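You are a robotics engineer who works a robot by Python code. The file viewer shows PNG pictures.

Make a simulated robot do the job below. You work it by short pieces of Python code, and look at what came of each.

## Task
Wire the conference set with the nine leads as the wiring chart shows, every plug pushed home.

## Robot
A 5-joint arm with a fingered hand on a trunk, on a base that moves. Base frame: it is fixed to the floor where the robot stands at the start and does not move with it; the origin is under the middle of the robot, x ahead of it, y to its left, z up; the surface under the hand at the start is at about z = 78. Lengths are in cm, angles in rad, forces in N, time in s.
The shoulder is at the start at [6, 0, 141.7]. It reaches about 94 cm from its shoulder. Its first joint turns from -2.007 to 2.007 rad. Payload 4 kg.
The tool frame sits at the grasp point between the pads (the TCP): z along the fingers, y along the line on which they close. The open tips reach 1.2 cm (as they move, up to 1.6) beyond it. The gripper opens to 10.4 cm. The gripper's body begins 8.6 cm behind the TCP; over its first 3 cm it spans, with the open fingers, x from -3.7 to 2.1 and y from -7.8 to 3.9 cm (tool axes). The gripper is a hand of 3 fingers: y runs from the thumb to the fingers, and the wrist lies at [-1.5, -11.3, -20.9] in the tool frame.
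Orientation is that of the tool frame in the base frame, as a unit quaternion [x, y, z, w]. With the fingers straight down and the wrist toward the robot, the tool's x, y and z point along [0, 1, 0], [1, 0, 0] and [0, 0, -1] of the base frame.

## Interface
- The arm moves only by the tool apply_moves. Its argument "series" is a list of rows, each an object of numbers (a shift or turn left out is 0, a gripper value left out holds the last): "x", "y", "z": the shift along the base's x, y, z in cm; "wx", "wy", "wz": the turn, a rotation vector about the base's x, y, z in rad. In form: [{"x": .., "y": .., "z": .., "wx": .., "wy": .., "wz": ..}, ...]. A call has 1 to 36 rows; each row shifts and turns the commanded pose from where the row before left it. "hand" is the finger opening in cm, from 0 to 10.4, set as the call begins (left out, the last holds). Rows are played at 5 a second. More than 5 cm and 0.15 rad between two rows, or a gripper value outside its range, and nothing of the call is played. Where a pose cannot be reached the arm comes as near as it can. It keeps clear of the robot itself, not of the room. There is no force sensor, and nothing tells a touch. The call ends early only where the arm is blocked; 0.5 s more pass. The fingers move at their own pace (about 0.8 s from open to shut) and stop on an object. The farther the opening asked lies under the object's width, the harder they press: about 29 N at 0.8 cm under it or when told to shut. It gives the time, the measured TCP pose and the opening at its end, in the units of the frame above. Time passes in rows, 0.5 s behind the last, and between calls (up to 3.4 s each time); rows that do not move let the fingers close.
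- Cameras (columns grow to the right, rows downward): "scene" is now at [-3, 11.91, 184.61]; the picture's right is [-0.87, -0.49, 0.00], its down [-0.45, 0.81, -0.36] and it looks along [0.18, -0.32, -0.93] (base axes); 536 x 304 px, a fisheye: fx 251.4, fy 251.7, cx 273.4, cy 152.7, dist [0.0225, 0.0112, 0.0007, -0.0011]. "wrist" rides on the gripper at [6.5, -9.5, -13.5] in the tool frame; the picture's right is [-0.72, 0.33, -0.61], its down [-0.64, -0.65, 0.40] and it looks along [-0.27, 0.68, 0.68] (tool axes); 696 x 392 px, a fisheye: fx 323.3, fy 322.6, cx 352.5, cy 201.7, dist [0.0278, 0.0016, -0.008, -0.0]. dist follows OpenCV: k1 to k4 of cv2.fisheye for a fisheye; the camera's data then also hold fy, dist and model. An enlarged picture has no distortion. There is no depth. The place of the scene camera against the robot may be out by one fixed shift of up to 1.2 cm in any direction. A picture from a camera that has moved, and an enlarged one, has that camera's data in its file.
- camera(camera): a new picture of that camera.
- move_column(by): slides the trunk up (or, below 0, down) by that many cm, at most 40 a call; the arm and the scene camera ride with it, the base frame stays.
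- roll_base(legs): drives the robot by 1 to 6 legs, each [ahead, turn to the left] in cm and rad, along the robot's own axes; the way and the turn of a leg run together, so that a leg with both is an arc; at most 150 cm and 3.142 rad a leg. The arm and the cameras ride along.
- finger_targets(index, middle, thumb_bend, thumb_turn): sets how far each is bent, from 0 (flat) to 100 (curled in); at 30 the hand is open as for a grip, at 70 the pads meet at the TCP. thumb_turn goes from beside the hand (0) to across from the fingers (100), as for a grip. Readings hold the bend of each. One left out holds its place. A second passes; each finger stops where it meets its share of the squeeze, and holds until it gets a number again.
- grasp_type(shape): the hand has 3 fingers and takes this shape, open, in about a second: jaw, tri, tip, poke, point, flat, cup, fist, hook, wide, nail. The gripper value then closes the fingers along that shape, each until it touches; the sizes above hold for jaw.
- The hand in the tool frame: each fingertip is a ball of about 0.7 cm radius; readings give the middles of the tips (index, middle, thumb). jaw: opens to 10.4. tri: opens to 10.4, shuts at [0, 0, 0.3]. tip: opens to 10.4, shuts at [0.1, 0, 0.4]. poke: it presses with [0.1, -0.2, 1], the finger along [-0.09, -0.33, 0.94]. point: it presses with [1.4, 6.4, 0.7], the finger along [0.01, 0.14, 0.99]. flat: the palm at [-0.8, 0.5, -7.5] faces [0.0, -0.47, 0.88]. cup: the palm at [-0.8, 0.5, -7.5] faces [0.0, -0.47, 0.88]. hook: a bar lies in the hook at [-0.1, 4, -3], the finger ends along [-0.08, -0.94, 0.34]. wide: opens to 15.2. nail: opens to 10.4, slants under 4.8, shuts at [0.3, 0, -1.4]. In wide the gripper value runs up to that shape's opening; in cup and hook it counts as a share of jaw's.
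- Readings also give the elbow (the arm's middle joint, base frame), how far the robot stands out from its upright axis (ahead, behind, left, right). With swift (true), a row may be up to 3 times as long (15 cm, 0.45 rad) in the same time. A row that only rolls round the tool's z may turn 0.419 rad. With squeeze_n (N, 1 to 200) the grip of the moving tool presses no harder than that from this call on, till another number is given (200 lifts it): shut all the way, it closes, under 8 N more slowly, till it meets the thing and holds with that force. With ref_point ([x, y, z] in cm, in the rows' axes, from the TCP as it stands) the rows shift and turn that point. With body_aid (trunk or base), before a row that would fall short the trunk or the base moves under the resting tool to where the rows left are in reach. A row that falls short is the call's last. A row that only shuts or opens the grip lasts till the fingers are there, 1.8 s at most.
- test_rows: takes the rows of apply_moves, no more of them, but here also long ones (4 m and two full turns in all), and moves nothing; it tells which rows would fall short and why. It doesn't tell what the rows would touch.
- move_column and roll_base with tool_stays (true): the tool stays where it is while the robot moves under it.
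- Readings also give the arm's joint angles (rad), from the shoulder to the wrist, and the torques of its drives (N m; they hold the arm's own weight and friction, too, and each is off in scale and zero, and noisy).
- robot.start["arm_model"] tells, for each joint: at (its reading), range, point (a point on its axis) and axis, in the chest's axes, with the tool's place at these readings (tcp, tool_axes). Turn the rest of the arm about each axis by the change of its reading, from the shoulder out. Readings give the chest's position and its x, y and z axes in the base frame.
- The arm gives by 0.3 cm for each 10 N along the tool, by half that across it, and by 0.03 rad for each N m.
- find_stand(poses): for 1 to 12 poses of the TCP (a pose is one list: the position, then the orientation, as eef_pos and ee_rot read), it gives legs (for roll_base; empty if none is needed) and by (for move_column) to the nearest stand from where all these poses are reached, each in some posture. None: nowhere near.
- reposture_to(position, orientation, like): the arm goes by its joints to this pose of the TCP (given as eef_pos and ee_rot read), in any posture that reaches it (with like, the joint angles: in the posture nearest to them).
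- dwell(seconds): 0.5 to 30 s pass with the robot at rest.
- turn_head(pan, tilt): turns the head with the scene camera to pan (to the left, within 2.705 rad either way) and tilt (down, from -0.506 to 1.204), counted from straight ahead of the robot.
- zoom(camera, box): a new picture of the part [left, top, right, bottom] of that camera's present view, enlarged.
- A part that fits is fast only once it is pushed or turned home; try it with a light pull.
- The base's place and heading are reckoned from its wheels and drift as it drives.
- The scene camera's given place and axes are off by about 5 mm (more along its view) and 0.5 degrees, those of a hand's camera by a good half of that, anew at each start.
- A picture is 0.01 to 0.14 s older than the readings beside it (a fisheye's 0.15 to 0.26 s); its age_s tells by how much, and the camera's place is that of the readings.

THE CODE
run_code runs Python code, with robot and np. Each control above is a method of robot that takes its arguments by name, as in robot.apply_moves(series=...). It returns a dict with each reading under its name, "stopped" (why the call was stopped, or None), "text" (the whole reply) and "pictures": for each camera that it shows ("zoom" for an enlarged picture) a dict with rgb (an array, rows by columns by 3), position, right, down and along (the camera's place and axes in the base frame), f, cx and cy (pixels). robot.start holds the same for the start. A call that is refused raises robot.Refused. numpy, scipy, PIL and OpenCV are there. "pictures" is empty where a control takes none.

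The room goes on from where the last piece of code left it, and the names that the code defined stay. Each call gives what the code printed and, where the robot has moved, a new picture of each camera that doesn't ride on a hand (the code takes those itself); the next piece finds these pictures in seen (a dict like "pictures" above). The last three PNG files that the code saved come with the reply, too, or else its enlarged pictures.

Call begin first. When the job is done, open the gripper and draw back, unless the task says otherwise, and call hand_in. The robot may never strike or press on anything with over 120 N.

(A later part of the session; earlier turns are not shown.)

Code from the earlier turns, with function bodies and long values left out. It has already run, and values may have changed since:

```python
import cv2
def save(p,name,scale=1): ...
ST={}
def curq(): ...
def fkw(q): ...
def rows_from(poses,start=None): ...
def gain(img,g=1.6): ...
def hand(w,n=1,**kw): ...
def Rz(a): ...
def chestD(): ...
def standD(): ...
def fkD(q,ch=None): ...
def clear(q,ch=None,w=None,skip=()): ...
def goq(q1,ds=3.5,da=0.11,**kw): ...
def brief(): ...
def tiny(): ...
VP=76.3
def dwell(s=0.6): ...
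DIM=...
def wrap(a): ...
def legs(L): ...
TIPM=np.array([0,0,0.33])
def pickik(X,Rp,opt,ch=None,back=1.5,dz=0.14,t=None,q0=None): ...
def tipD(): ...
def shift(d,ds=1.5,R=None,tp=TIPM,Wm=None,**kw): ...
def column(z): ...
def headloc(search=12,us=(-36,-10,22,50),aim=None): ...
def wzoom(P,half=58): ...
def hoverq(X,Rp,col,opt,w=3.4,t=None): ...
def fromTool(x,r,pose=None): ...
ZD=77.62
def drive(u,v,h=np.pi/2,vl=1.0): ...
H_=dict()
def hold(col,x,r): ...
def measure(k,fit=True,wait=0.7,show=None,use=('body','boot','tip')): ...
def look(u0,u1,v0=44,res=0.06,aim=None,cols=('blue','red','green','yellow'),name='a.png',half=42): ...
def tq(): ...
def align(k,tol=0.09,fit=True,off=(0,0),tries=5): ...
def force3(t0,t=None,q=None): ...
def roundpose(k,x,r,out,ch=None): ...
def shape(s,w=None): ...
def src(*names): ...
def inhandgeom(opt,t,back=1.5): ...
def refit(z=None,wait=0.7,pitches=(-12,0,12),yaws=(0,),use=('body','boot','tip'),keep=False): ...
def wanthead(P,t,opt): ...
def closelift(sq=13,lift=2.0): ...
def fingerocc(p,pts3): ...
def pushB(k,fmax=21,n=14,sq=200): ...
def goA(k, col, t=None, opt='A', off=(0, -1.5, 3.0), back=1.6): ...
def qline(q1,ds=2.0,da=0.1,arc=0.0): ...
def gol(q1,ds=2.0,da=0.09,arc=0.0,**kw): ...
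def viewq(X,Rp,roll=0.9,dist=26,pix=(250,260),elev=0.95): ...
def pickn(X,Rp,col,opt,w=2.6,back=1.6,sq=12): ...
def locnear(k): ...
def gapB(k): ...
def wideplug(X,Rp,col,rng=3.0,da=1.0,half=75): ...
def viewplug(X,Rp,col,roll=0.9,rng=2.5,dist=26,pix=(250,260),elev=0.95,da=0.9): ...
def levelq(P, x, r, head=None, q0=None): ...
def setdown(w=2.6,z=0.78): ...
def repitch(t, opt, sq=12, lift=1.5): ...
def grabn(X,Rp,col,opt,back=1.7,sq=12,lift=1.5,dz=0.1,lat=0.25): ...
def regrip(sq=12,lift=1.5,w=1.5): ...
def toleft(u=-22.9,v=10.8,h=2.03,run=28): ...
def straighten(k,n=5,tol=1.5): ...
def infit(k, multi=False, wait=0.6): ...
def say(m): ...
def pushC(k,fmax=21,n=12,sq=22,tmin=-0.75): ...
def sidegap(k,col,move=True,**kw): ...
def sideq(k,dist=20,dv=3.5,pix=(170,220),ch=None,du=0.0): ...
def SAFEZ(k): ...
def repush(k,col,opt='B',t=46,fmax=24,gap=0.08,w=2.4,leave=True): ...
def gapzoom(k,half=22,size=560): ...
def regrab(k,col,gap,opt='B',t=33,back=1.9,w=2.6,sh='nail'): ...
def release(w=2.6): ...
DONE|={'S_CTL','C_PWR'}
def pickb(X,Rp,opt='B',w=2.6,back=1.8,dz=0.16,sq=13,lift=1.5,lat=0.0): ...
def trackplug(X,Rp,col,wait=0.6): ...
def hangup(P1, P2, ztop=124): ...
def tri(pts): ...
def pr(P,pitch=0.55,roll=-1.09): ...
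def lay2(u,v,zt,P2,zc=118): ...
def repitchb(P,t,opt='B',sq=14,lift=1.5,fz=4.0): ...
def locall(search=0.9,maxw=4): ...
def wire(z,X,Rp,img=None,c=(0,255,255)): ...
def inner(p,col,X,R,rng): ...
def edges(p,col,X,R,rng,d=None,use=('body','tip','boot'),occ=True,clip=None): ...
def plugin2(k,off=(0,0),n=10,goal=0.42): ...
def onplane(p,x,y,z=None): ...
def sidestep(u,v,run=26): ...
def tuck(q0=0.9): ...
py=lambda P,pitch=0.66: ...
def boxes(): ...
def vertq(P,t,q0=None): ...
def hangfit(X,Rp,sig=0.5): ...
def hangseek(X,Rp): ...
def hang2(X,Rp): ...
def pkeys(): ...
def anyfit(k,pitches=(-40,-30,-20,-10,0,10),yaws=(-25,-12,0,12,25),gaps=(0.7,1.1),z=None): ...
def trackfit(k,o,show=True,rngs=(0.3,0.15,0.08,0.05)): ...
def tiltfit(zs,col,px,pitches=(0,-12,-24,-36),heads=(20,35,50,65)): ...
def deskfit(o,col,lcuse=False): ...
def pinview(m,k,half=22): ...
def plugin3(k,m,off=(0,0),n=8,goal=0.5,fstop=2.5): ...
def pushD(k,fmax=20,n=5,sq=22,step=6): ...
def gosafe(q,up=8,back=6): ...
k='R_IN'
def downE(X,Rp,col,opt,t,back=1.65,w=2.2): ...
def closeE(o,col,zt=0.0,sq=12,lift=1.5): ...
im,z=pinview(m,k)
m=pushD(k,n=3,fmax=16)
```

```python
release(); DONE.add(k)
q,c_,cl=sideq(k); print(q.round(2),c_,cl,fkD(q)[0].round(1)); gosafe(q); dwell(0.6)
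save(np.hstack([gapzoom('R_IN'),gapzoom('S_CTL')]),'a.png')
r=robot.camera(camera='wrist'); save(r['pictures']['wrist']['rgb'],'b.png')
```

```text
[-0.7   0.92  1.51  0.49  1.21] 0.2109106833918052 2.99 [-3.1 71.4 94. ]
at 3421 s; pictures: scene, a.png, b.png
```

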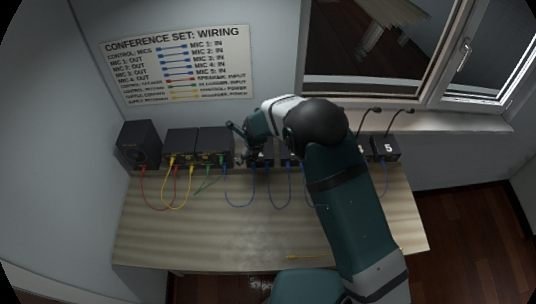

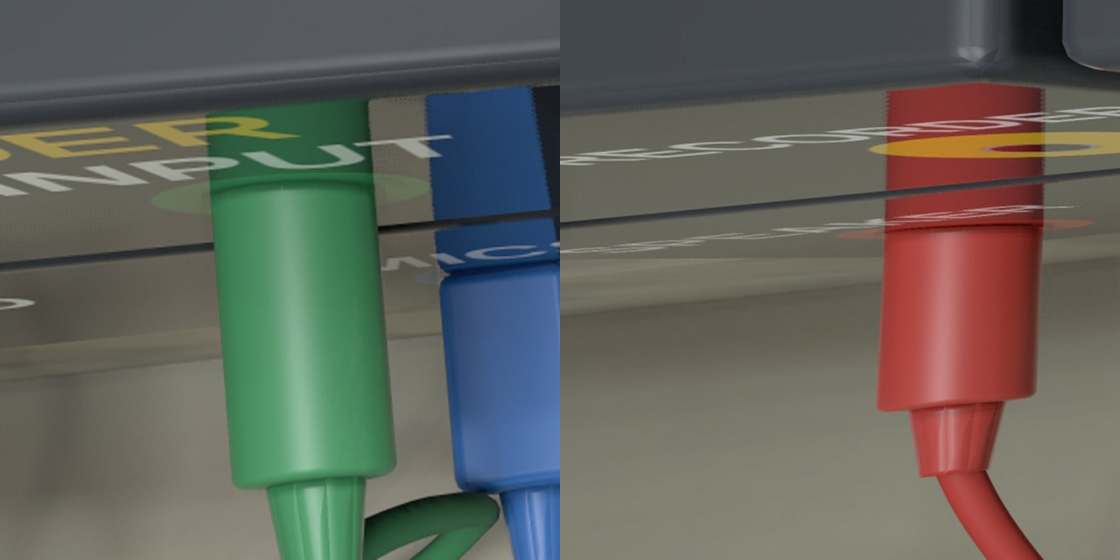

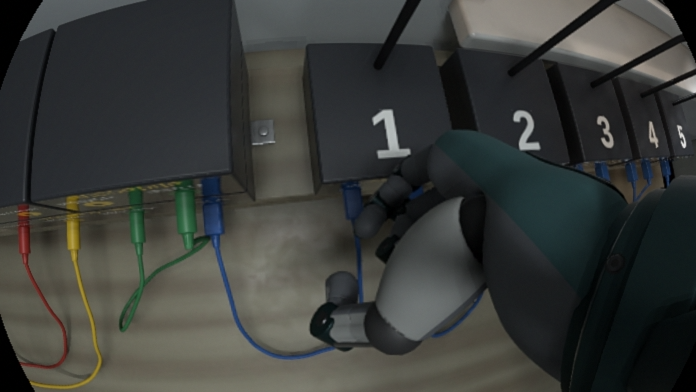

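```python
shift([0,-9,9],ds=2,Wm=np.eye(3)*0.5); tuck(1.0)
TV,PL=look(4,62,33,aim=[32,42,78],cols=('yellow',)); print(PL); brief()
```

```text
yellow [12.7 39.9] 176
yellow [54.6 38. ] 1
[{'col': 'yellow', 'c': array([12.739, 39.907, 78.22 ]), 'a': np.float64(3.0700906448309175)}, {'col': 'yellow', 'c': array([54.595, 37.963, 78.22 ]), 'a': np.float64(0.022790036169573154)}]
t 3433.1 tcp [ 65.63  29.34 100.56] q [ 1.     0.412  2.449 -0.457 -0.002] w 2.67 stand [21.686 10.937  1.258] z 124.07
at 3433 s; pictures: scene, a.png
```

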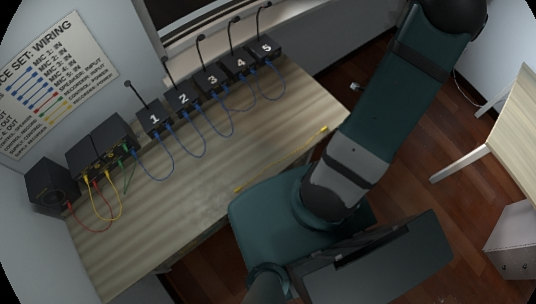

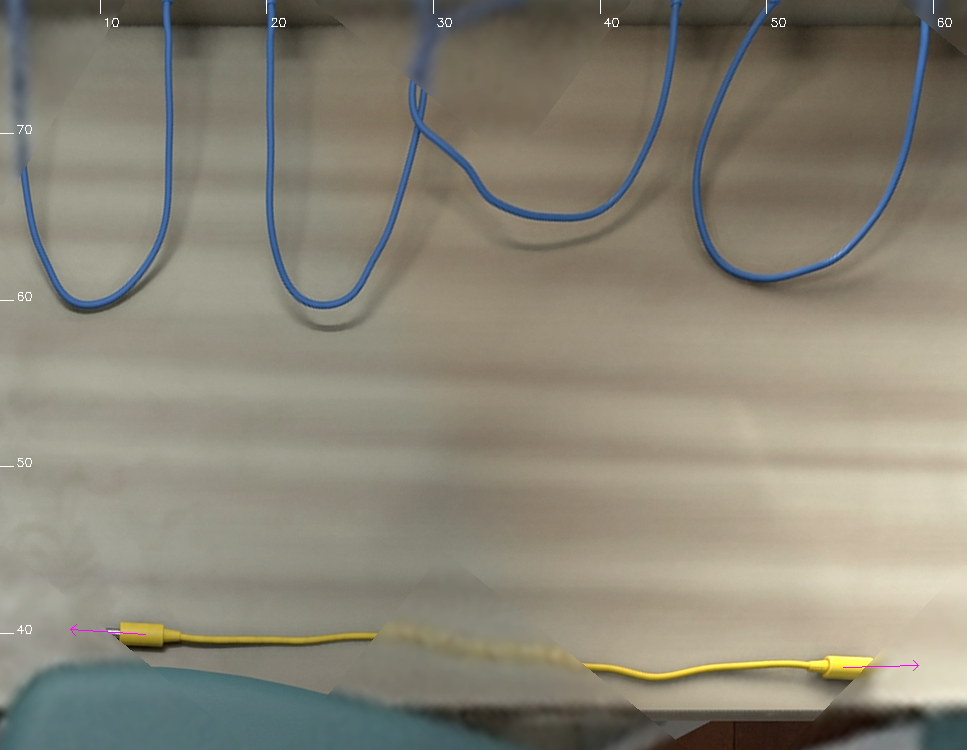

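```python
col='yellow'; k='S_REC'; tl=DIM[col]['tl']; print(DIM[col])
X=np.array([11.3,40.0,ZD+0.68]); Rp=Rz(np.radians(176))
q,e,tt,w=pickik(X,Rp,'A',back=2.0); print('pick',q.round(2),e,tt,w,clear(q,skip=('tip',)))
for t in (30,36,40,45): print(t,np.degrees(wanthead(X,t,'A')).round(0))
print([b[0] for b in boxes()])
def chat(u,v,h,z=None):
    c,A=chestD(); s=standD(); M=Rz(h-s[2]); c2=np.r_[u,v,0]+M@(c-np.r_[s[0],s[1],0]); 
    if z is not None: c2[2]=z
    return c2,M@A
for u in (21.7,10,0,-10,-22):
    ch=chat(u,11,np.pi/2)
    for kk in ('S_REC','R_PWR'):
        x_,r_=inhandgeom('A',40,2.0); q,e,ph,w=roundpose(kk,x_,r_,0,ch); print(u,kk,q.round(2),round(e,2),ph,clear(q,ch))
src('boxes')
```

```text
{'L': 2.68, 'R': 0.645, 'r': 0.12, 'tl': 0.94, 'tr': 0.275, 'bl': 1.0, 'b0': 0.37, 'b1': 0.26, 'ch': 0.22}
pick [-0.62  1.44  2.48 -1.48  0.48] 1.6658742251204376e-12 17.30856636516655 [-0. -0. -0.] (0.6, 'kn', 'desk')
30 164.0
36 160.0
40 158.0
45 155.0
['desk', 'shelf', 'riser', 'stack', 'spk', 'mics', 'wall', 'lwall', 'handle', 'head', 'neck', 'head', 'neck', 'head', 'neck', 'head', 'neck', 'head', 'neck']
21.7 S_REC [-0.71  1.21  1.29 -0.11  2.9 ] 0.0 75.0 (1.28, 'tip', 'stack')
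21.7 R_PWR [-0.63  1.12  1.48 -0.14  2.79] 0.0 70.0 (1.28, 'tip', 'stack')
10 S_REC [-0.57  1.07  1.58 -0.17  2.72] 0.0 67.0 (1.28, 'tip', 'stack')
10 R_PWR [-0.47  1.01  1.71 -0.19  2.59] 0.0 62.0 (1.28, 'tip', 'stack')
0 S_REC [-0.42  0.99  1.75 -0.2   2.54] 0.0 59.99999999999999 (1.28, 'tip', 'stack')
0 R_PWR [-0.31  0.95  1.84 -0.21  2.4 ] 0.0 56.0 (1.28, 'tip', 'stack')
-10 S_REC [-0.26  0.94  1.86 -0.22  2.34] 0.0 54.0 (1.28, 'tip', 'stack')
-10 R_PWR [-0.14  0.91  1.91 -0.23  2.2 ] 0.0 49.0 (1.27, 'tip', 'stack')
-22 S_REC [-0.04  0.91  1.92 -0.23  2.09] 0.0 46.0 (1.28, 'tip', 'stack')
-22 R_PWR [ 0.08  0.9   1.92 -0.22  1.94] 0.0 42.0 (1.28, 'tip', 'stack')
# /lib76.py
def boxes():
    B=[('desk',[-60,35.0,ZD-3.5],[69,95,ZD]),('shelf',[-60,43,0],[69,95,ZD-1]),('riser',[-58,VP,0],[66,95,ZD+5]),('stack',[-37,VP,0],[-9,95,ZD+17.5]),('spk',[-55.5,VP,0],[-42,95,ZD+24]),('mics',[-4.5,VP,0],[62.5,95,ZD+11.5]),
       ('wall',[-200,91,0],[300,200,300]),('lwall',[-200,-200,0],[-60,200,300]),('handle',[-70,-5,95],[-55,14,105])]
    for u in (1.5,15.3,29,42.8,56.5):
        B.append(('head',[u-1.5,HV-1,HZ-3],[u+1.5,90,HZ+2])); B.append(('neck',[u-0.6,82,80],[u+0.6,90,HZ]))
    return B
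at 3433 s; pictures: none, as the robot has not moved
```

```python
a=curq(); a[0]=-0.6; goq(a)
qg,qv,qh=hoverq(X,Rz(wanthead(X,24,'A')),col,'A',2.2); print(qg.round(2),qv.round(2),qh.round(2))
shape('nail',2.2); gol(qh); brief()
X,Rp,im=wideplug(X,Rp,col,2.0,0.4,half=66); save(im,'a.png')
r=robot.camera(camera='wrist'); save(r['pictures']['wrist']['rgb'],'b.png')
```

```text
grasp t 23.9 err 0.0 hover [-3.  -2.   2.4] 0.89 clear (0.57, 'kn', 'desk')
[-0.63  1.49  2.46 -1.57  0.63] [-0.5   1.4   2.54 -1.55  0.53] [-0.49  1.55  2.57 -2.01  1.23]
t 3443.2 tcp [12.63 49.75 89.91] q [-0.534  1.281  2.562 -1.874  0.757] w 2.27 stand [21.66  10.949  1.258] z 124.07
plug [ 8.94 43.   78.27] heading 153.1 seed 0.0 0 None 9
at 3444 s; pictures: scene, a.png, b.png
```

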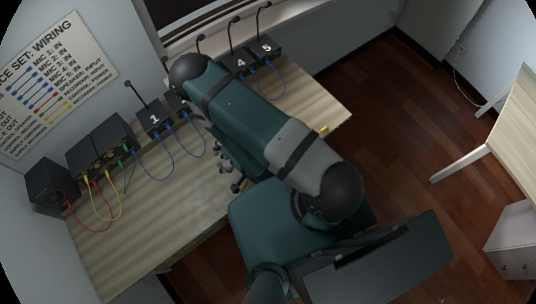

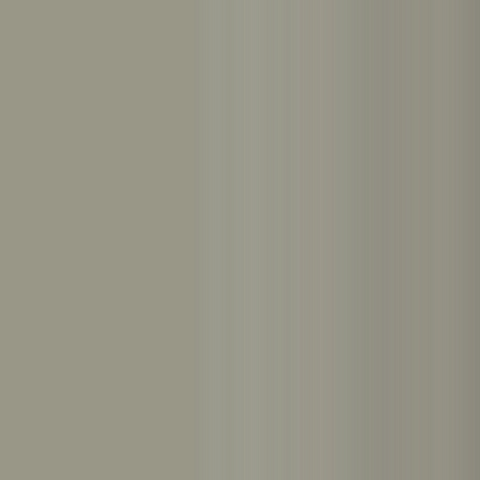

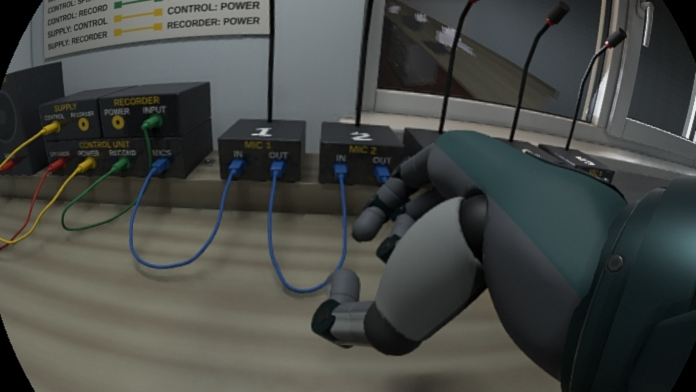

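```python
X=np.array([11.3,40.0,ZD+0.68]); Rp=Rz(np.radians(176))
for zc in (124,130,136,141):
    ch=chat(*standD(),zc); q,e,tt,w=pickik(X,Rz(np.radians(170)),'A',ch,back=2.0); x_,r_=inhandgeom('A',40,2.0); q2,e2,ph,w=roundpose('S_REC',x_,r_,0,ch)
    print(zc,q.round(2),round(e,2),round(tt),clear(q,ch,skip=('tip',)),'|',q2.round(2),round(e2,2),ph,clear(q2,ch))
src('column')
```

```text
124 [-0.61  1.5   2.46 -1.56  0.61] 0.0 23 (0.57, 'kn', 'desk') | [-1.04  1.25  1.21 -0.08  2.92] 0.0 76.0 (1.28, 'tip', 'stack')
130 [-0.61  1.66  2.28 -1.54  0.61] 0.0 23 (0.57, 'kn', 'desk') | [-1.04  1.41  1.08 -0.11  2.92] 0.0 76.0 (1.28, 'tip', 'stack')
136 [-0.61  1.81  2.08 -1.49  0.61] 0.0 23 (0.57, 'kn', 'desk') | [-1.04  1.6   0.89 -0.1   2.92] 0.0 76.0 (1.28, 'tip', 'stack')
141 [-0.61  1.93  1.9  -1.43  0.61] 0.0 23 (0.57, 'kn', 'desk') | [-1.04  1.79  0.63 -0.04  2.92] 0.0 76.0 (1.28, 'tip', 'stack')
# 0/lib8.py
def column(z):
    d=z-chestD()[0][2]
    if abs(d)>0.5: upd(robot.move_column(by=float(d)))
at 3444 s; pictures: none, as the robot has not moved
```

```python
column(131)
qg,qv,qh=hoverq(X,Rz(wanthead(X,24,'A')),col,'A',2.2); print(qg.round(2),qv.round(2),qh.round(2))
gol(qh); gol(qv); brief()
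X,Rp,im=wideplug(X,Rp,col,2.0,0.4,half=66); save(im,'a.png')
r=robot.camera(camera='wrist'); save(r['pictures']['wrist']['rgb'],'b.png')
```

```text
grasp t 24.1 err 0.0 hover [-3.   2.   2.4] 0.89 clear (0.57, 'kn', 'desk')
[-0.63  1.56  2.39 -1.57  0.64] [-0.56  1.58  2.5  -1.69  0.58] [-0.56  1.65  2.57 -2.01  1.2 ]
t 3445.8 tcp [12.68 49.19 91.95] q [-0.534  1.306  2.56  -1.892  0.778] w 2.27 stand [21.758 10.973  1.258] z 126.59
plug [ 8.94 43.   78.27] heading 153.1 seed 0.0 0 None 9
at 3446 s; pictures: scene, a.png, b.png
```

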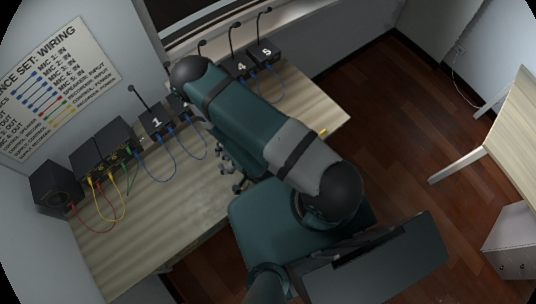

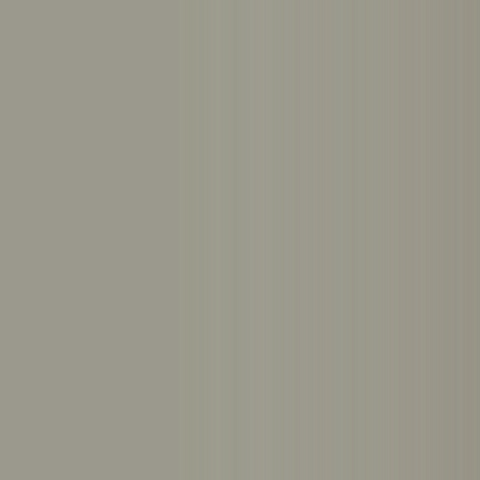

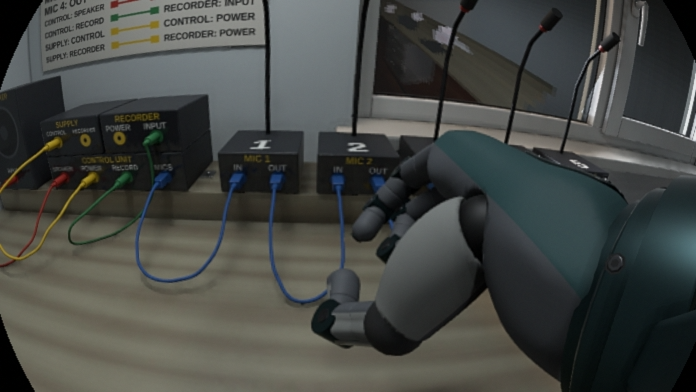

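```python
print(ST['trunk travel left (down, up)'],ST['stands out'],ST['elbow'],ST['chest position'])
qs=qline(qv,2.0,0.09,0.0); rows=rows_from([fkw(q) for q in qs],start=fkw(curq())); print(len(rows)); print(np.array(qs).round(2))
print(robot.test_rows(series=rows[:36])['text'][:1200])
```

```text
[-77.9, 21.1] [43.5, 28.6, 32.6, 32.6] [30.46, -32.19, 131.99] [-7.69, -24.54, 126.59]
9
[[-0.54  1.34  2.56 -1.88  0.76]
 [-0.54  1.37  2.56 -1.86  0.73]
 [-0.54  1.4   2.56 -1.84  0.71]
 [-0.54  1.43  2.55 -1.82  0.69]
 [-0.55  1.46  2.55 -1.8   0.67]
 [-0.55  1.49  2.54 -1.78  0.65]
 [-0.55  1.52  2.53 -1.75  0.63]
 [-0.56  1.55  2.51 -1.72  0.6 ]
 [-0.56  1.58  2.5  -1.69  0.58]]
would fall short: row 1, 2, 3, 4, 5, 6, 7, 8, 9 (row 1: the arm would meet the robot's body; short by 2.0 cm and 0.052 rad; another posture of the arm reaches the last pose; with body_aid the robot looks for a place from which the rows are in reach)
fingertips at the last pose, as now bent (base frame): [[20.7, -28.1, 81.2], [17.5, -28.9, 83.8], [17.5, -26.3, 81.2]]
at 3446 s; pictures: scene
```

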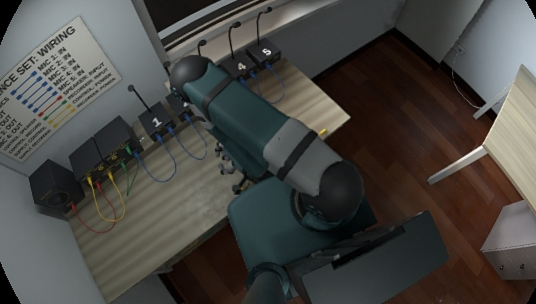

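```python
a=np.array([-0.53,0.6,2.4,-0.8,0.3]); goq(a); brief()
legs([[-12,0]]); s=standD(); legs([[0,wrap(0.0-s[2])],[12,0]]); legs([[0,wrap(np.radians(103)-standD()[2])],[6.5,0]])
a=curq(); a[0]=1.1; goq(a); headloc(search=5,aim=[15,VP,86]); brief(); tiny()
```

```text
t 3448.2 tcp [ 10.94  63.16 101.14] q [-0.531  0.6    2.407 -0.81   0.297] w 2.27 stand [21.741 11.02   1.258] z 126.59
headloc (17.8, 5.2, -1.0, 0.1, 0.01) 60 60 0.04 moved [ 0.008 -0.025 -0.013] stand [28.478  5.619  1.818]
t 3467.0 tcp [ 61.58  44.68 101.28] q [ 1.101  0.597  2.407 -0.799  0.295] w 2.27 stand [28.478  5.619  1.818] z 126.52
at 3467 s; pictures: scene, t.png
```

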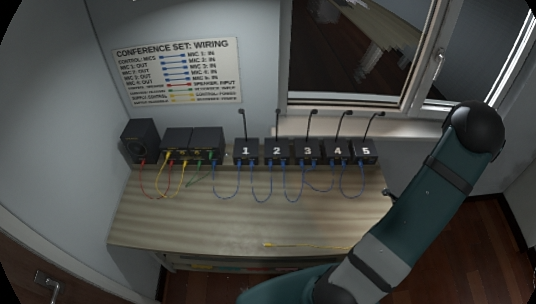

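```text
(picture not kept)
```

```python
X=np.array([11.3,40.0,ZD+0.68]); Rp=Rz(np.radians(176))
a=curq(); a[0]=-0.2; goq(a)
print(np.degrees(wanthead(X,24,'A')))
qg,qv,qh=hoverq(X,Rz(wanthead(X,24,'A')),col,'A',2.2); print(qg.round(2),qv.round(2),qh.round(2))
def testq(qs):
    rows=rows_from([fkw(q) for q in qs],start=fkw(curq())); t=robot.test_rows(series=rows[:36])['text']; print(t[:300]); return 'would fall short' not in t
def jl(a,b,n): return [a+(b-a)*(i+1)/n for i in range(n)]
ok=testq(jl(curq(),qh,12)+jl(qh,qv,4)+jl(qv,qg,3))
if ok:
    goq(qh); gol(qv); brief(); X,Rp,im=wideplug(X,Rp,col,2.0,0.4,half=66); save(im,'a.png')
    r=robot.camera(camera='wrist'); save(r['pictures']['wrist']['rgb'],'b.png')
```

```text
173.0
grasp t 23.8 err 0.0 hover [-3.  -2.   2.4] 0.89 clear (0.57, 'kn', 'desk')
[-0.12  1.44  2.31 -1.35  0.63] [-0.01  1.35  2.37 -1.33  0.55] [-0.01  1.11  2.55 -1.27  0.55]
every row is in reach
fingertips at the last pose, as now bent (base frame): [[24.1, -25.6, 78.8], [21.0, -26.9, 81.4], [20.7, -24.1, 78.9]]
t 3474.1 tcp [15.7  41.7  79.39] q [-0.01   1.358  2.367 -1.333  0.552] w 2.27 stand [28.465  5.625  1.818] z 126.53
plug [11.34 39.85 78.33] heading 178.0 seed 0.81 97 94 0.087
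at 3475 s; pictures: scene, a.png, b.png
```

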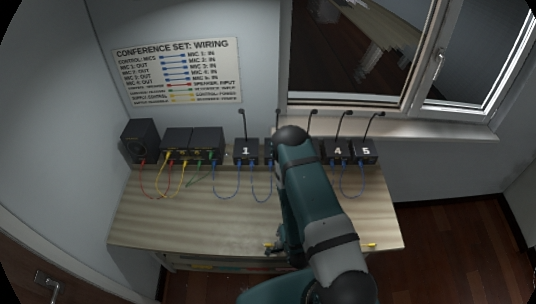

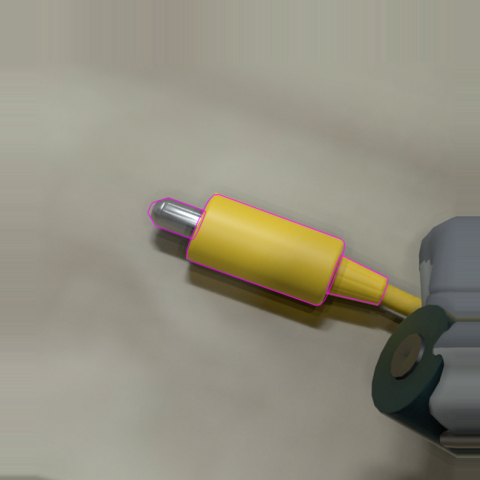

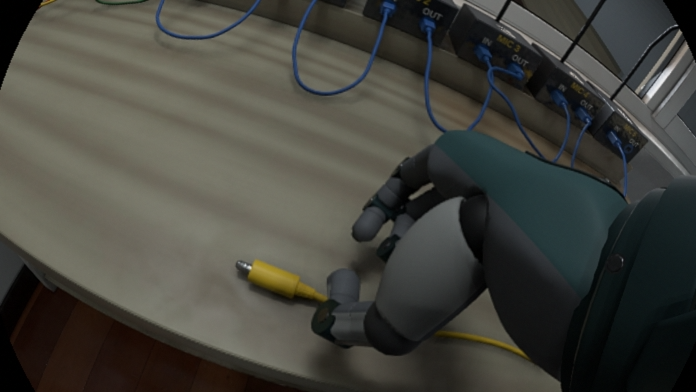

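```python
for t in (14,16,18,20): print(t,np.degrees(wanthead(X,t,'A')))
o,T,z,im=downE(X,Rp,col,'A',17,back=1.6); save(im,'a.png')
```

```text
14 -176.0
16 -179.0
18 179.0
20 177.0
grasp t 17.3 err 0.0 hover [-3.   0.   2.4] 0.9 clear (0.63, 'kn', 'desk')
plug [11.37 40.03 78.23] rpy [ -0.   -1.7 178.2] seed 0.88 96 96 0.028
X [11.28 39.9  78.26] head 178 pitch 1 70 tips [[-1.67, -1.75, 0.47], [-1.9, 1.97, 0.55]] w 2.27
X [11.29 39.98 78.29] head 176 pitch -1 69 tips [[-1.43, -1.85, 0.26], [-1.78, 1.85, 0.34]] w 2.27
t 17 [(0.2, 0.8), (-1.8, 0.77)]
X [11.29 40.03 78.27] head 173 pitch -5 67 tips [[-1.34, -1.93, 0.01], [-1.89, 1.75, 0.06]] w 2.26
at 3486 s; pictures: scene, a.png
```

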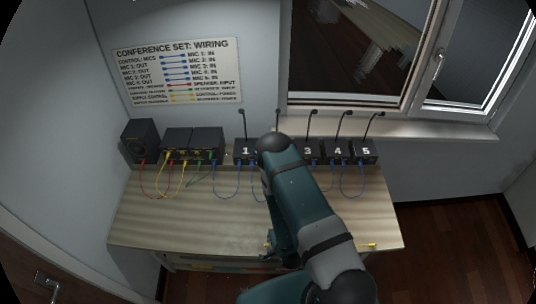

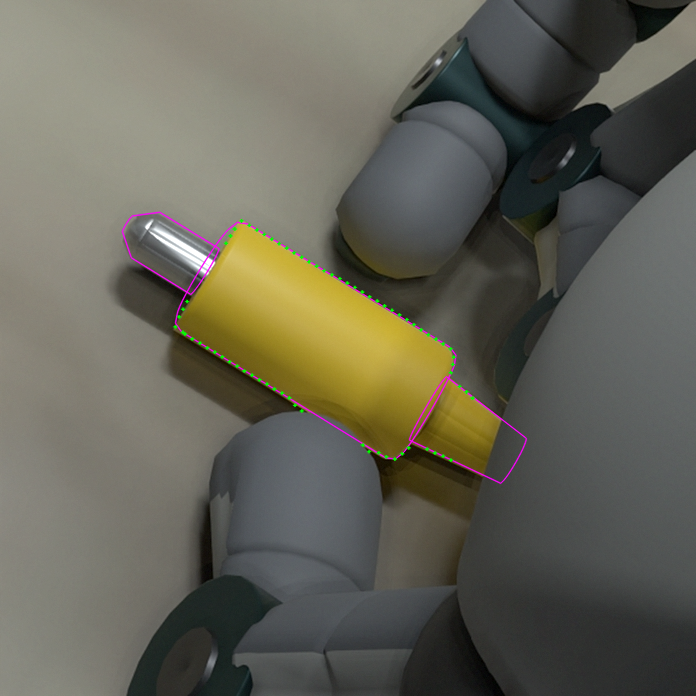

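```python
p,R=z['tool']; Rf=Rz(np.radians(178)); hold(col,R.T@(o[0]-p),R.T@Rf)
hand(0,squeeze_n=5); dwell(0.8); shift([0,0,0.12],margin=-0.5,skip=('tip',)); hand(0,squeeze_n=12); shift([-0.5,0,0.8],ds=0.5,margin=-0.3,skip=('tip',))
im=refit(pitches=(-6,0,6),yaws=(-3,3)); save(im,'a.png'); brief()
```

```text
inhand t 20 skew 1.4 twist 0.1 dx [-0.01  0.2   0.07] tips [-1.5  -1.24 -0.03] [-1.74  1.25  0.08] w 0.75 88 81 0.063
t 3490.7 tcp [12.11 39.97 77.77] q [-0.136  1.363  2.327 -1.25   0.482] w 0.75 stand [28.459  5.612  1.818] z 126.52
at 3491 s; pictures: scene, a.png
```

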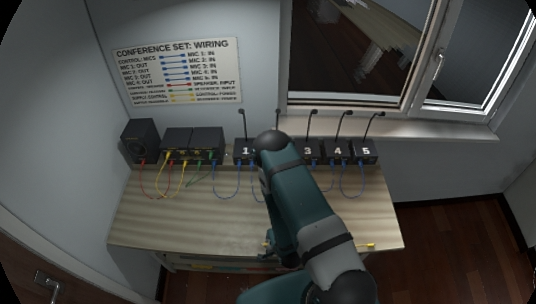

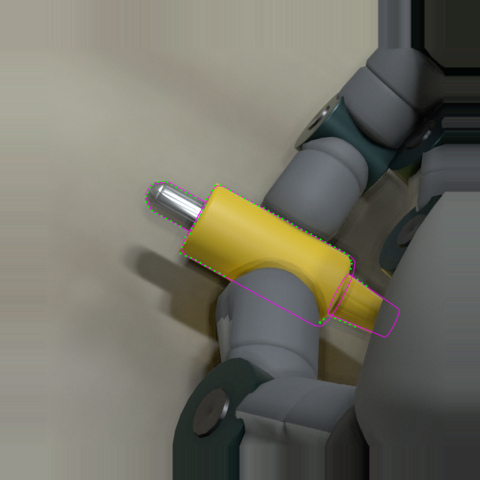

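```python
x_,r_=H_['x'],H_['r']; q=curq()
for P,h in (([8,42,2.4],176),([0,46,2.4],171),([-10,51,2.4],165),([-19,55,2.4],160),([-19,55,1.3],160),([-19,55,1.3],170)):
    P=np.array(P,float)+[0,0,ZD]; q=levelq(P,x_,r_,np.radians(h),q); p,R=fkD(q); print(P,h,q.round(2),'roll',np.degrees(np.arcsin(R[2,1])).round(0),clear(q),clear(q,skip=('tip',)),(p+R@TIPM-P).round(2))
```

```text
[ 8.   42.   80.02] 176 [-0.23  1.24  2.26 -0.95  0.66] roll -9.0 (1.49, 'tip', 'desk') (2.23, 'kn', 'desk') [-0. -0.  0.]
[ 0.   46.   80.02] 171 [-0.34  1.17  2.03 -0.49  0.89] roll -20.0 (1.3, 'tip', 'desk') (1.74, 'kn', 'desk') [ 0. -0. -0.]
[-10.    51.    80.02] 165 [-0.45  1.22  1.66 -0.1   1.12] roll -26.0 (1.19, 'tip', 'desk') (1.43, 'kn', 'desk') [ 0. -0.  0.]
[-19.    55.    80.02] 160 [-0.52  1.36  1.25  0.21  1.29] roll -30.0 (1.13, 'tip', 'desk') (1.26, 'kn', 'desk') [-0. -0. -0.]
[-19.    55.    78.92] 160 [-0.52  1.39  1.22  0.21  1.29] roll -30.0 (0.03, 'tip', 'desk') (0.16, 'kn', 'desk') [-0.  0.  0.]
[-19.    55.    78.92] 170 [-0.52  1.39  1.23  0.16  1.1 ] roll -26.0 (0.1, 'tip', 'desk') (0.35, 'kn', 'desk') [-0. -0.  0.]
at 3491 s; pictures: none, as the robot has not moved
```

```python
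def dragto(P,h):
    P=np.array(P,float)+[0,0,ZD]; gol(levelq(P,H_['x'],H_['r'],np.radians(h),curq()),ds=1.0,da=0.06,margin=0.3)
dragto([8,41.5,2.3],177); dragto([0,46,2.3],172); im=refit(pitches=(-6,0,6),yaws=(-3,3)); save(im,'a.png'); brief()
r=robot.camera(camera='wrist'); save(r['pictures']['wrist']['rgb'],'b.png')
```

```text
inhand t 17 skew 3.6 twist -0.1 dx [ 0.08 -0.08  0.05] tips [-1.45 -1.2  -0.06] [-1.66  1.15  0.12] w 0.75 85 81 0.084
t 3495.0 tcp [-0.26 45.59 78.66] q [-0.342  1.169  2.028 -0.496  0.873] w 0.75 stand [28.446  5.619  1.818] z 126.52
at 3495 s; pictures: scene, a.png, b.png
```

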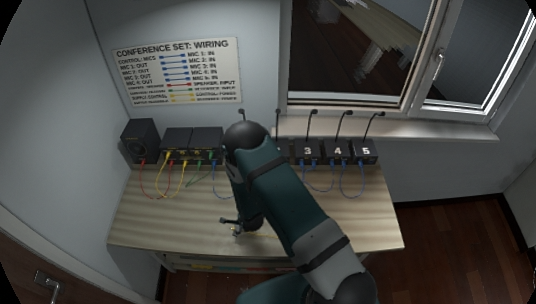

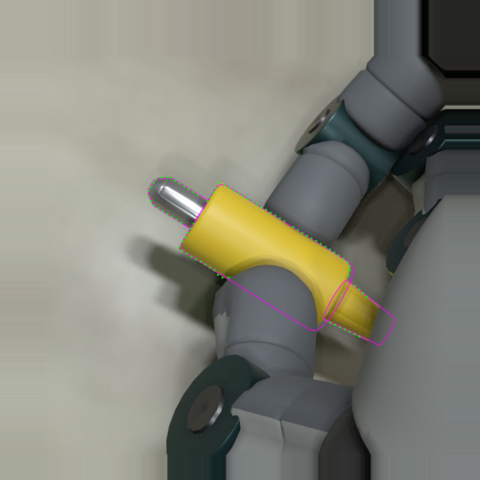

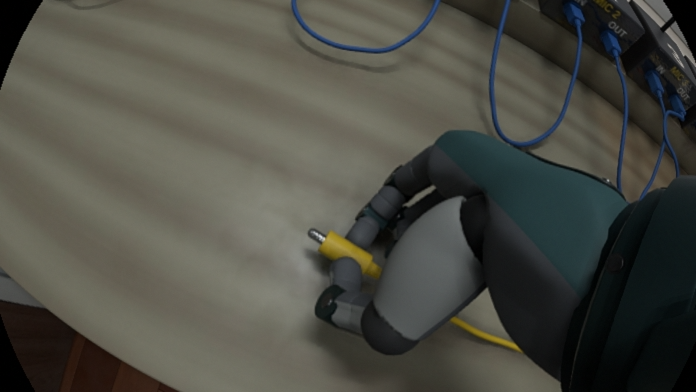

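```python
dragto([-10,51.5,2.3],170); dragto([-19,55,2.3],164); im=refit(pitches=(-6,0,6),yaws=(-3,3)); 
dragto([-19.5,55.1,1.75],162); t0=tq(); log=[]
for i in range(4):
    shift([0,0,-0.15],margin=-0.3); dwell(0.5); F=force3(t0); log.append((float(F[2]),round(float(tipD()[2]-ZD),2)))
    if F[2]<-1.3: break
print(log); X,Rp=fromTool(H_['x'],H_['r']); hand(0,squeeze_n=3); shift([0,0,0.08],margin=-0.4); hand(1.4); dwell(0.5); z=wzoom(tipD(),70); save(np.hstack([im,cv2.resize(gain(z['rgb']),(480,480))]),'a.png'); brief()
```

```text
inhand t 17 skew -0.2 twist -0.1 dx [-0.03  0.08 -0.07] tips [-1.5  -1.18  0.03] [-1.59  1.06  0.22] w 0.72 80 74 0.091
[(-0.9, 1.75), (-4.1, 1.76)]
t 3506.6 tcp [-19.92  54.6   78.24] q [-0.518  1.407  1.141  0.325  1.241] w 1.23 stand [28.364  5.549  1.818] z 126.48
at 3507 s; pictures: scene, a.png
```

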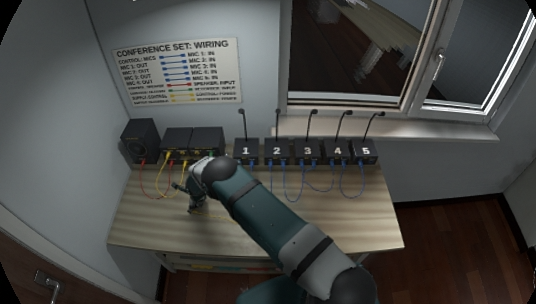

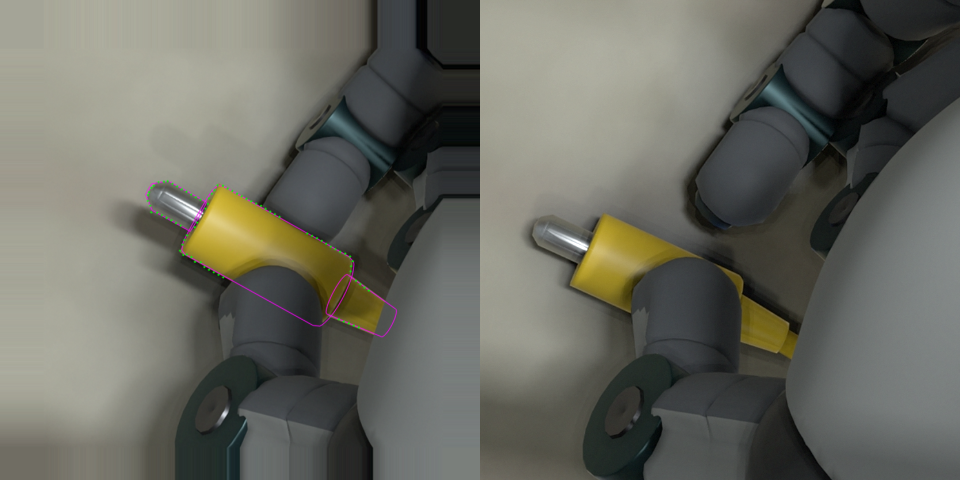

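```python
shift([0,0,4],ds=0.8,margin=-0.3); H_.clear(); hand(2.2); tuck(1.2)
TV,PL=look(-36,30,36,aim=[-3,55,78],cols=('yellow',)); print(PL); brief()
```

```text
yellow [-19.9  54.2] 165
yellow [20.8 43.9] -17
[{'col': 'yellow', 'c': array([-19.942,  54.248,  78.22 ]), 'a': np.float64(2.873273917990081)}, {'col': 'yellow', 'c': array([20.832, 43.929, 78.22 ]), 'a': np.float64(-0.29575311188642445)}]
t 3520.2 tcp [ 61.41  37.89 103.56] q [ 1.196  0.394  2.456 -0.447  0.01 ] w 2.13 stand [28.329  5.463  1.818] z 126.59
at 3520 s; pictures: scene, a.png
```

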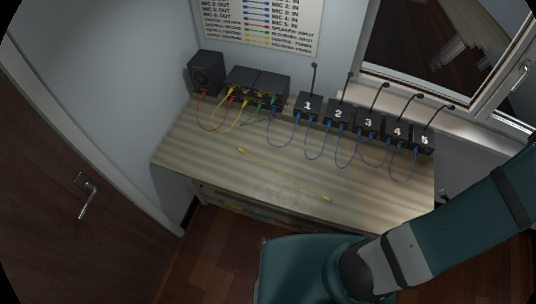

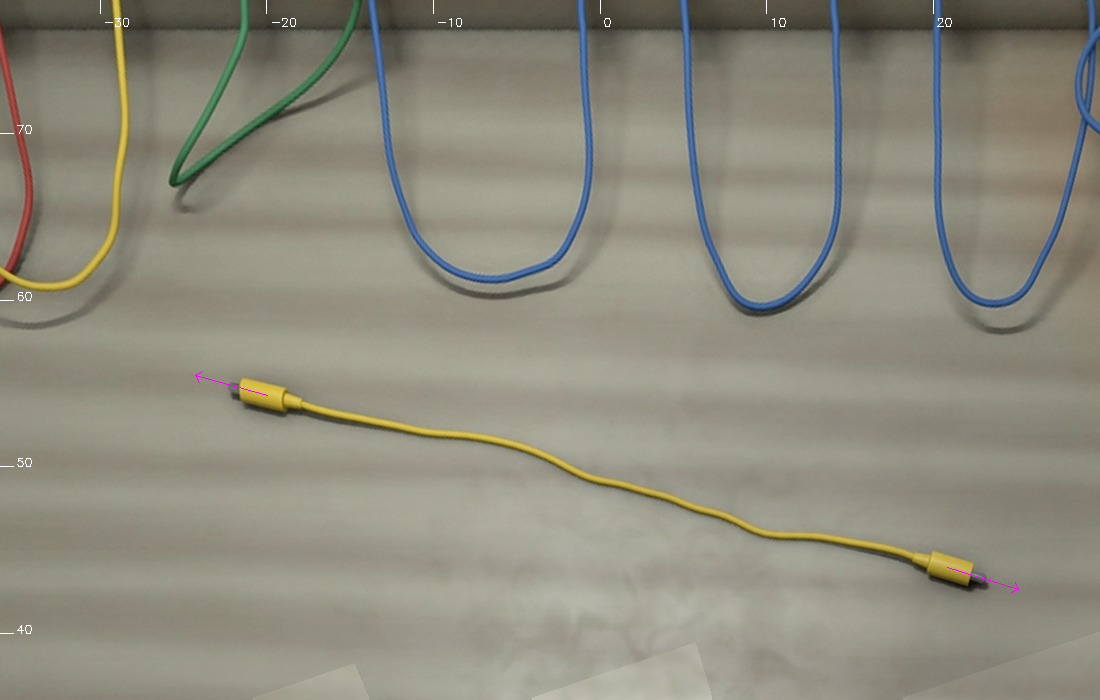

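```python
drive(-3,10.5); column(124); brief()
X=np.array([-21.3,54.6,ZD+0.645]); Rp=Rz(np.radians(165))
for t in (36,39,42): 
    x_,r_=inhandgeom('A',t,1.9); q,e,ph,w=roundpose(k,x_,r_,0); print(t,np.degrees(wanthead(X,t,'A')).round(0),q.round(2),round(e,2),ph,clear(q))
tiny()
```

```text
headloc (17.7, 5.3, 2.5, 2.4, -0.02) 58 58 0.04 moved [-0.729 -2.133  0.022] stand [-3.636  0.816  1.65 ]
headloc (17.9, 1.8, 0.0, -0.4, 0.0) 56 56 0.05 moved [-0.036  0.181  0.002] stand [-3.017 10.651  1.511]
t 3539.9 tcp [ 38.18  31.58 101.32] q [ 1.196  0.396  2.456 -0.449  0.012] w 2.13 stand [-3.004 10.762  1.511] z 124.41
36 162.0 [-0.44  0.98  1.74 -0.11  2.41] 0.0 55.0 (1.18, 'tip', 'stack')
39 160.0 [-0.44  0.98  1.76 -0.18  2.47] 0.0 58.00000000000001 (1.18, 'tip', 'stack')
42 159.0 [-0.44  0.99  1.78 -0.24  2.53] 0.0 59.99999999999999 (1.17, 'tip', 'stack')
at 3540 s; pictures: scene, t.png
```

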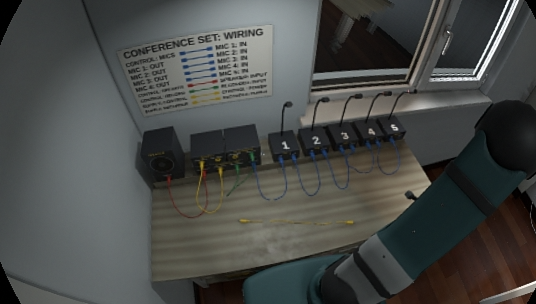

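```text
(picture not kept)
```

```python
a=curq(); a[0]=-0.4; goq(a)
o,T,z,im=downE(X,Rp,col,'A',41,back=1.85); save(im,'a.png')
```

```text
grasp t 41.3 err 0.0 hover [-4.   0.   2.4] 0.88 clear (0.38, 'kn', 'desk')
plug [-21.46  54.54  78.36] rpy [ -0.1   0.6 165.9] seed 0.93 96 96 0.06
X [-21.41  54.55  78.35] head 164 pitch -3 72 tips [[-1.95, -1.71, 0.44], [-1.73, 2.09, 0.64]] w 2.28
X [-21.44  54.45  78.33] head 167 pitch 1 79 tips [[-2.11, -1.87, 0.19], [-1.66, 1.91, 0.38]] w 2.28
t 41 [(0.0, 1.04), (0.4, 0.89), (-3.8, 0.8)]
X [-21.34  54.55  78.28] head 160 pitch -9 81 tips [[-1.87, -2.0, -0.27], [-1.79, 1.7, -0.02]] w 2.27
at 3558 s; pictures: scene, a.png
```

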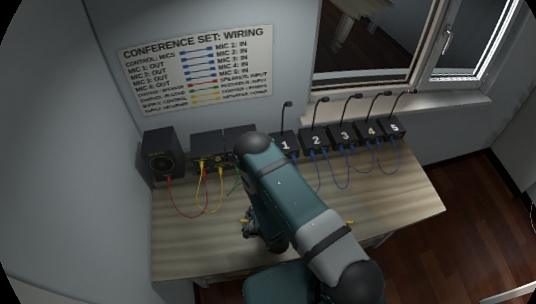

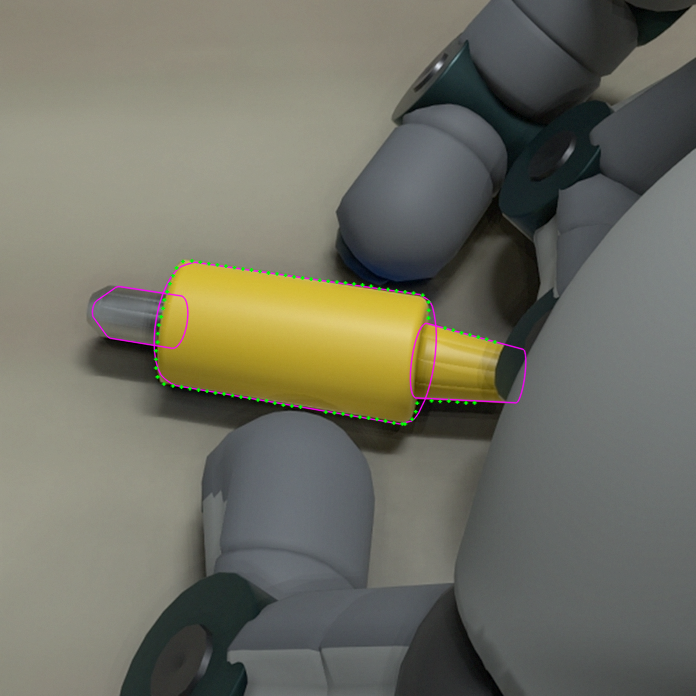

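```python
p,R=z['tool']; Rf=Rz(np.radians(163)); hold(col,R.T@(o[0]-p),R.T@Rf)
shift([0,0,0.06],margin=-0.5,skip=('tip',)); hand(0,squeeze_n=5); dwell(0.8); shift([0,0,0.1],margin=-0.5,skip=('tip',)); hand(0,squeeze_n=12); shift([0,0,1.5],ds=0.5,margin=-0.3,skip=('tip',))
im=refit(pitches=(-6,0,6),yaws=(-3,3)); save(im,'a.png'); brief()
for g in (0,tl+5):
    q,e,ph,w=roundpose(k,H_['x'],H_['r'],g); print(g,q.round(2),round(e,2),ph,clear(q))
```

```text
inhand t 34 skew -9.2 twist 1.0 dx [0.1  0.25 0.34] tips [-2.02 -1.17 -0.03] [-1.64  1.18  0.04] w 0.75 89 84 0.066
t 3563.3 tcp [-20.3   54.38  78.78] q [-0.407  1.356  2.196 -1.333  0.962] w 0.75 stand [-3.007 10.772  1.511] z 124.42
0 [-0.44  0.98  1.66  0.12  2.49] 0.0 55.0 (0.99, 'kn', 'stack')
5.9399999999999995 [-0.48  0.9   1.88 -0.03  2.54] 0.0 56.0 (6.93, 'kn', 'stack')
at 3563 s; pictures: scene, a.png
```

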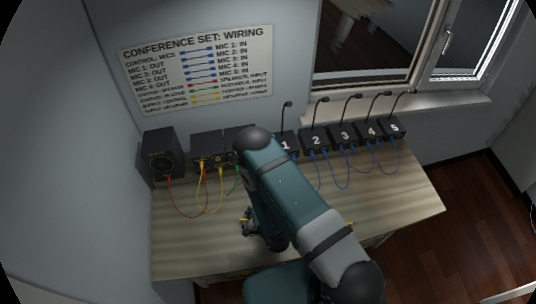

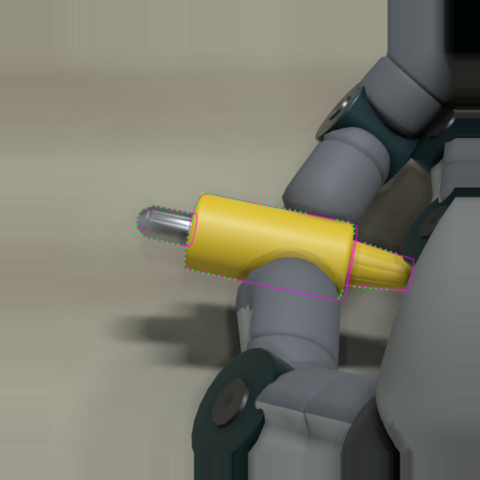

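```python
dragto([-22,56.5,6.5],155); im1=refit(pitches=(-6,0,6),yaws=(-3,3))
dragto([-24,60,11.5],135); im2=refit(pitches=(-6,0,6),yaws=(-3,3))
dragto([-25.5,64,13.7],110); im3=refit(pitches=(-6,0,6),yaws=(-3,3))
save(np.hstack([im1,im2,im3]),'a.png'); brief()
r=robot.camera(camera='wrist'); save(r['pictures']['wrist']['rgb'],'b.png')
for g in (0,tl+5):
    q,e,ph,w=roundpose(k,H_['x'],H_['r'],g); print(g,q.round(2),round(e,2),ph,clear(q))
```

```text
inhand t 33 skew -8.8 twist 1.2 dx [ 0.   -0.04 -0.01] tips [-1.88 -1.16  0.11] [-1.75  1.13  0.11] w 0.75 85 80 0.027
inhand t 33 skew -8.7 twist 1.2 dx [-0. -0. -0.] tips [-1.88 -1.16  0.12] [-1.75  1.13  0.12] w 0.75 85 79 0.052
inhand t 32 skew -8.1 twist 1.4 dx [ 0.02 -0.03  0.06] tips [-1.98 -1.19  0.08] [-1.79  1.14  0.1 ] w 0.76 87 81 0.075
t 3573.3 tcp [-26.66  64.1   90.23] q [-0.489  0.836  1.997 -0.04   2.15 ] w 0.76 stand [-3.017 10.768  1.511] z 124.42
0 [-0.44  0.98  1.64  0.16  2.44] 0.0 53.0 (1.03, 'kn', 'stack')
5.9399999999999995 [-0.48  0.89  1.86  0.01  2.48] 0.0 54.0 (6.97, 'kn', 'stack')
at 3573 s; pictures: scene, a.png, b.png
```

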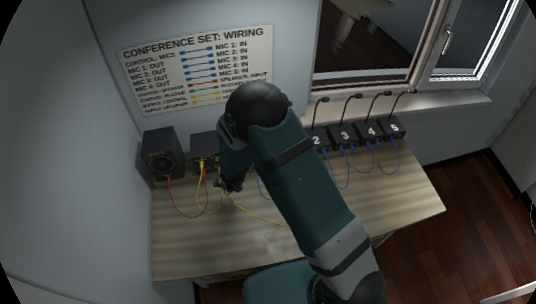

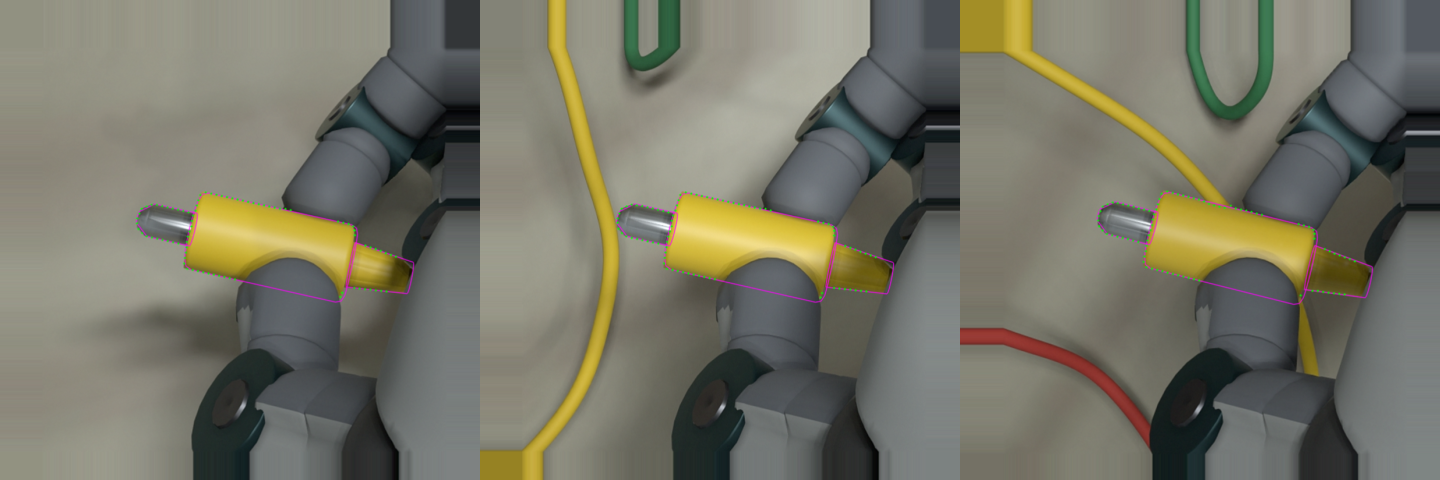

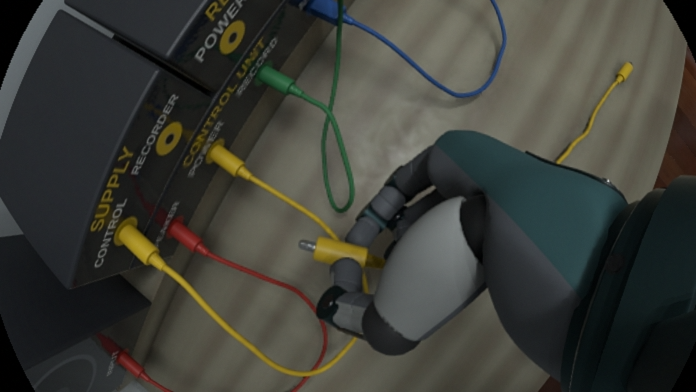

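```python
gol(roundpose(k,H_['x'],H_['r'],tl+5)[0],ds=1.2,da=0.07); im1=refit(pitches=(-6,0,6),yaws=(-3,3)); H_['r0']=H_['r'].copy()
gol(roundpose(k,H_['x'],H_['r'],tl+1.6)[0],ds=1.0)
r=robot.camera(camera='wrist'); save(r['pictures']['wrist']['rgb'],'b.png')
m=measure(k); save(np.hstack([im1,m['im']]),'a.png'); print(m['lc']['keys'])
```

```text
inhand t 32 skew -7.5 twist 1.3 dx [ 0.01 -0.02 -0.01] tips [-1.98 -1.19  0.07] [-1.8   1.14  0.1 ] w 0.76 87 83 0.042
S_REC du 0.05 dz -0.24 depth -1.97 gap 2.91 | yaw -0.4 pitch 1.5 roll 53.8 | slip [0.01 0.03 0.04] n 87 0.061 loc 12 0.09 [ 0.02 -0.04 -0.19] w 0.76
['C_SPK_r', 'C_PWR_l', 'C_PWR_r', 'C_REC_l', 'S_CTL_r', 'S_REC', 'S_REC_l', 'S_REC_r', 'sup_l', 'sup_r', 'cu_l', 'S_REC_s']
at 3578 s; pictures: scene, b.png, a.png
```

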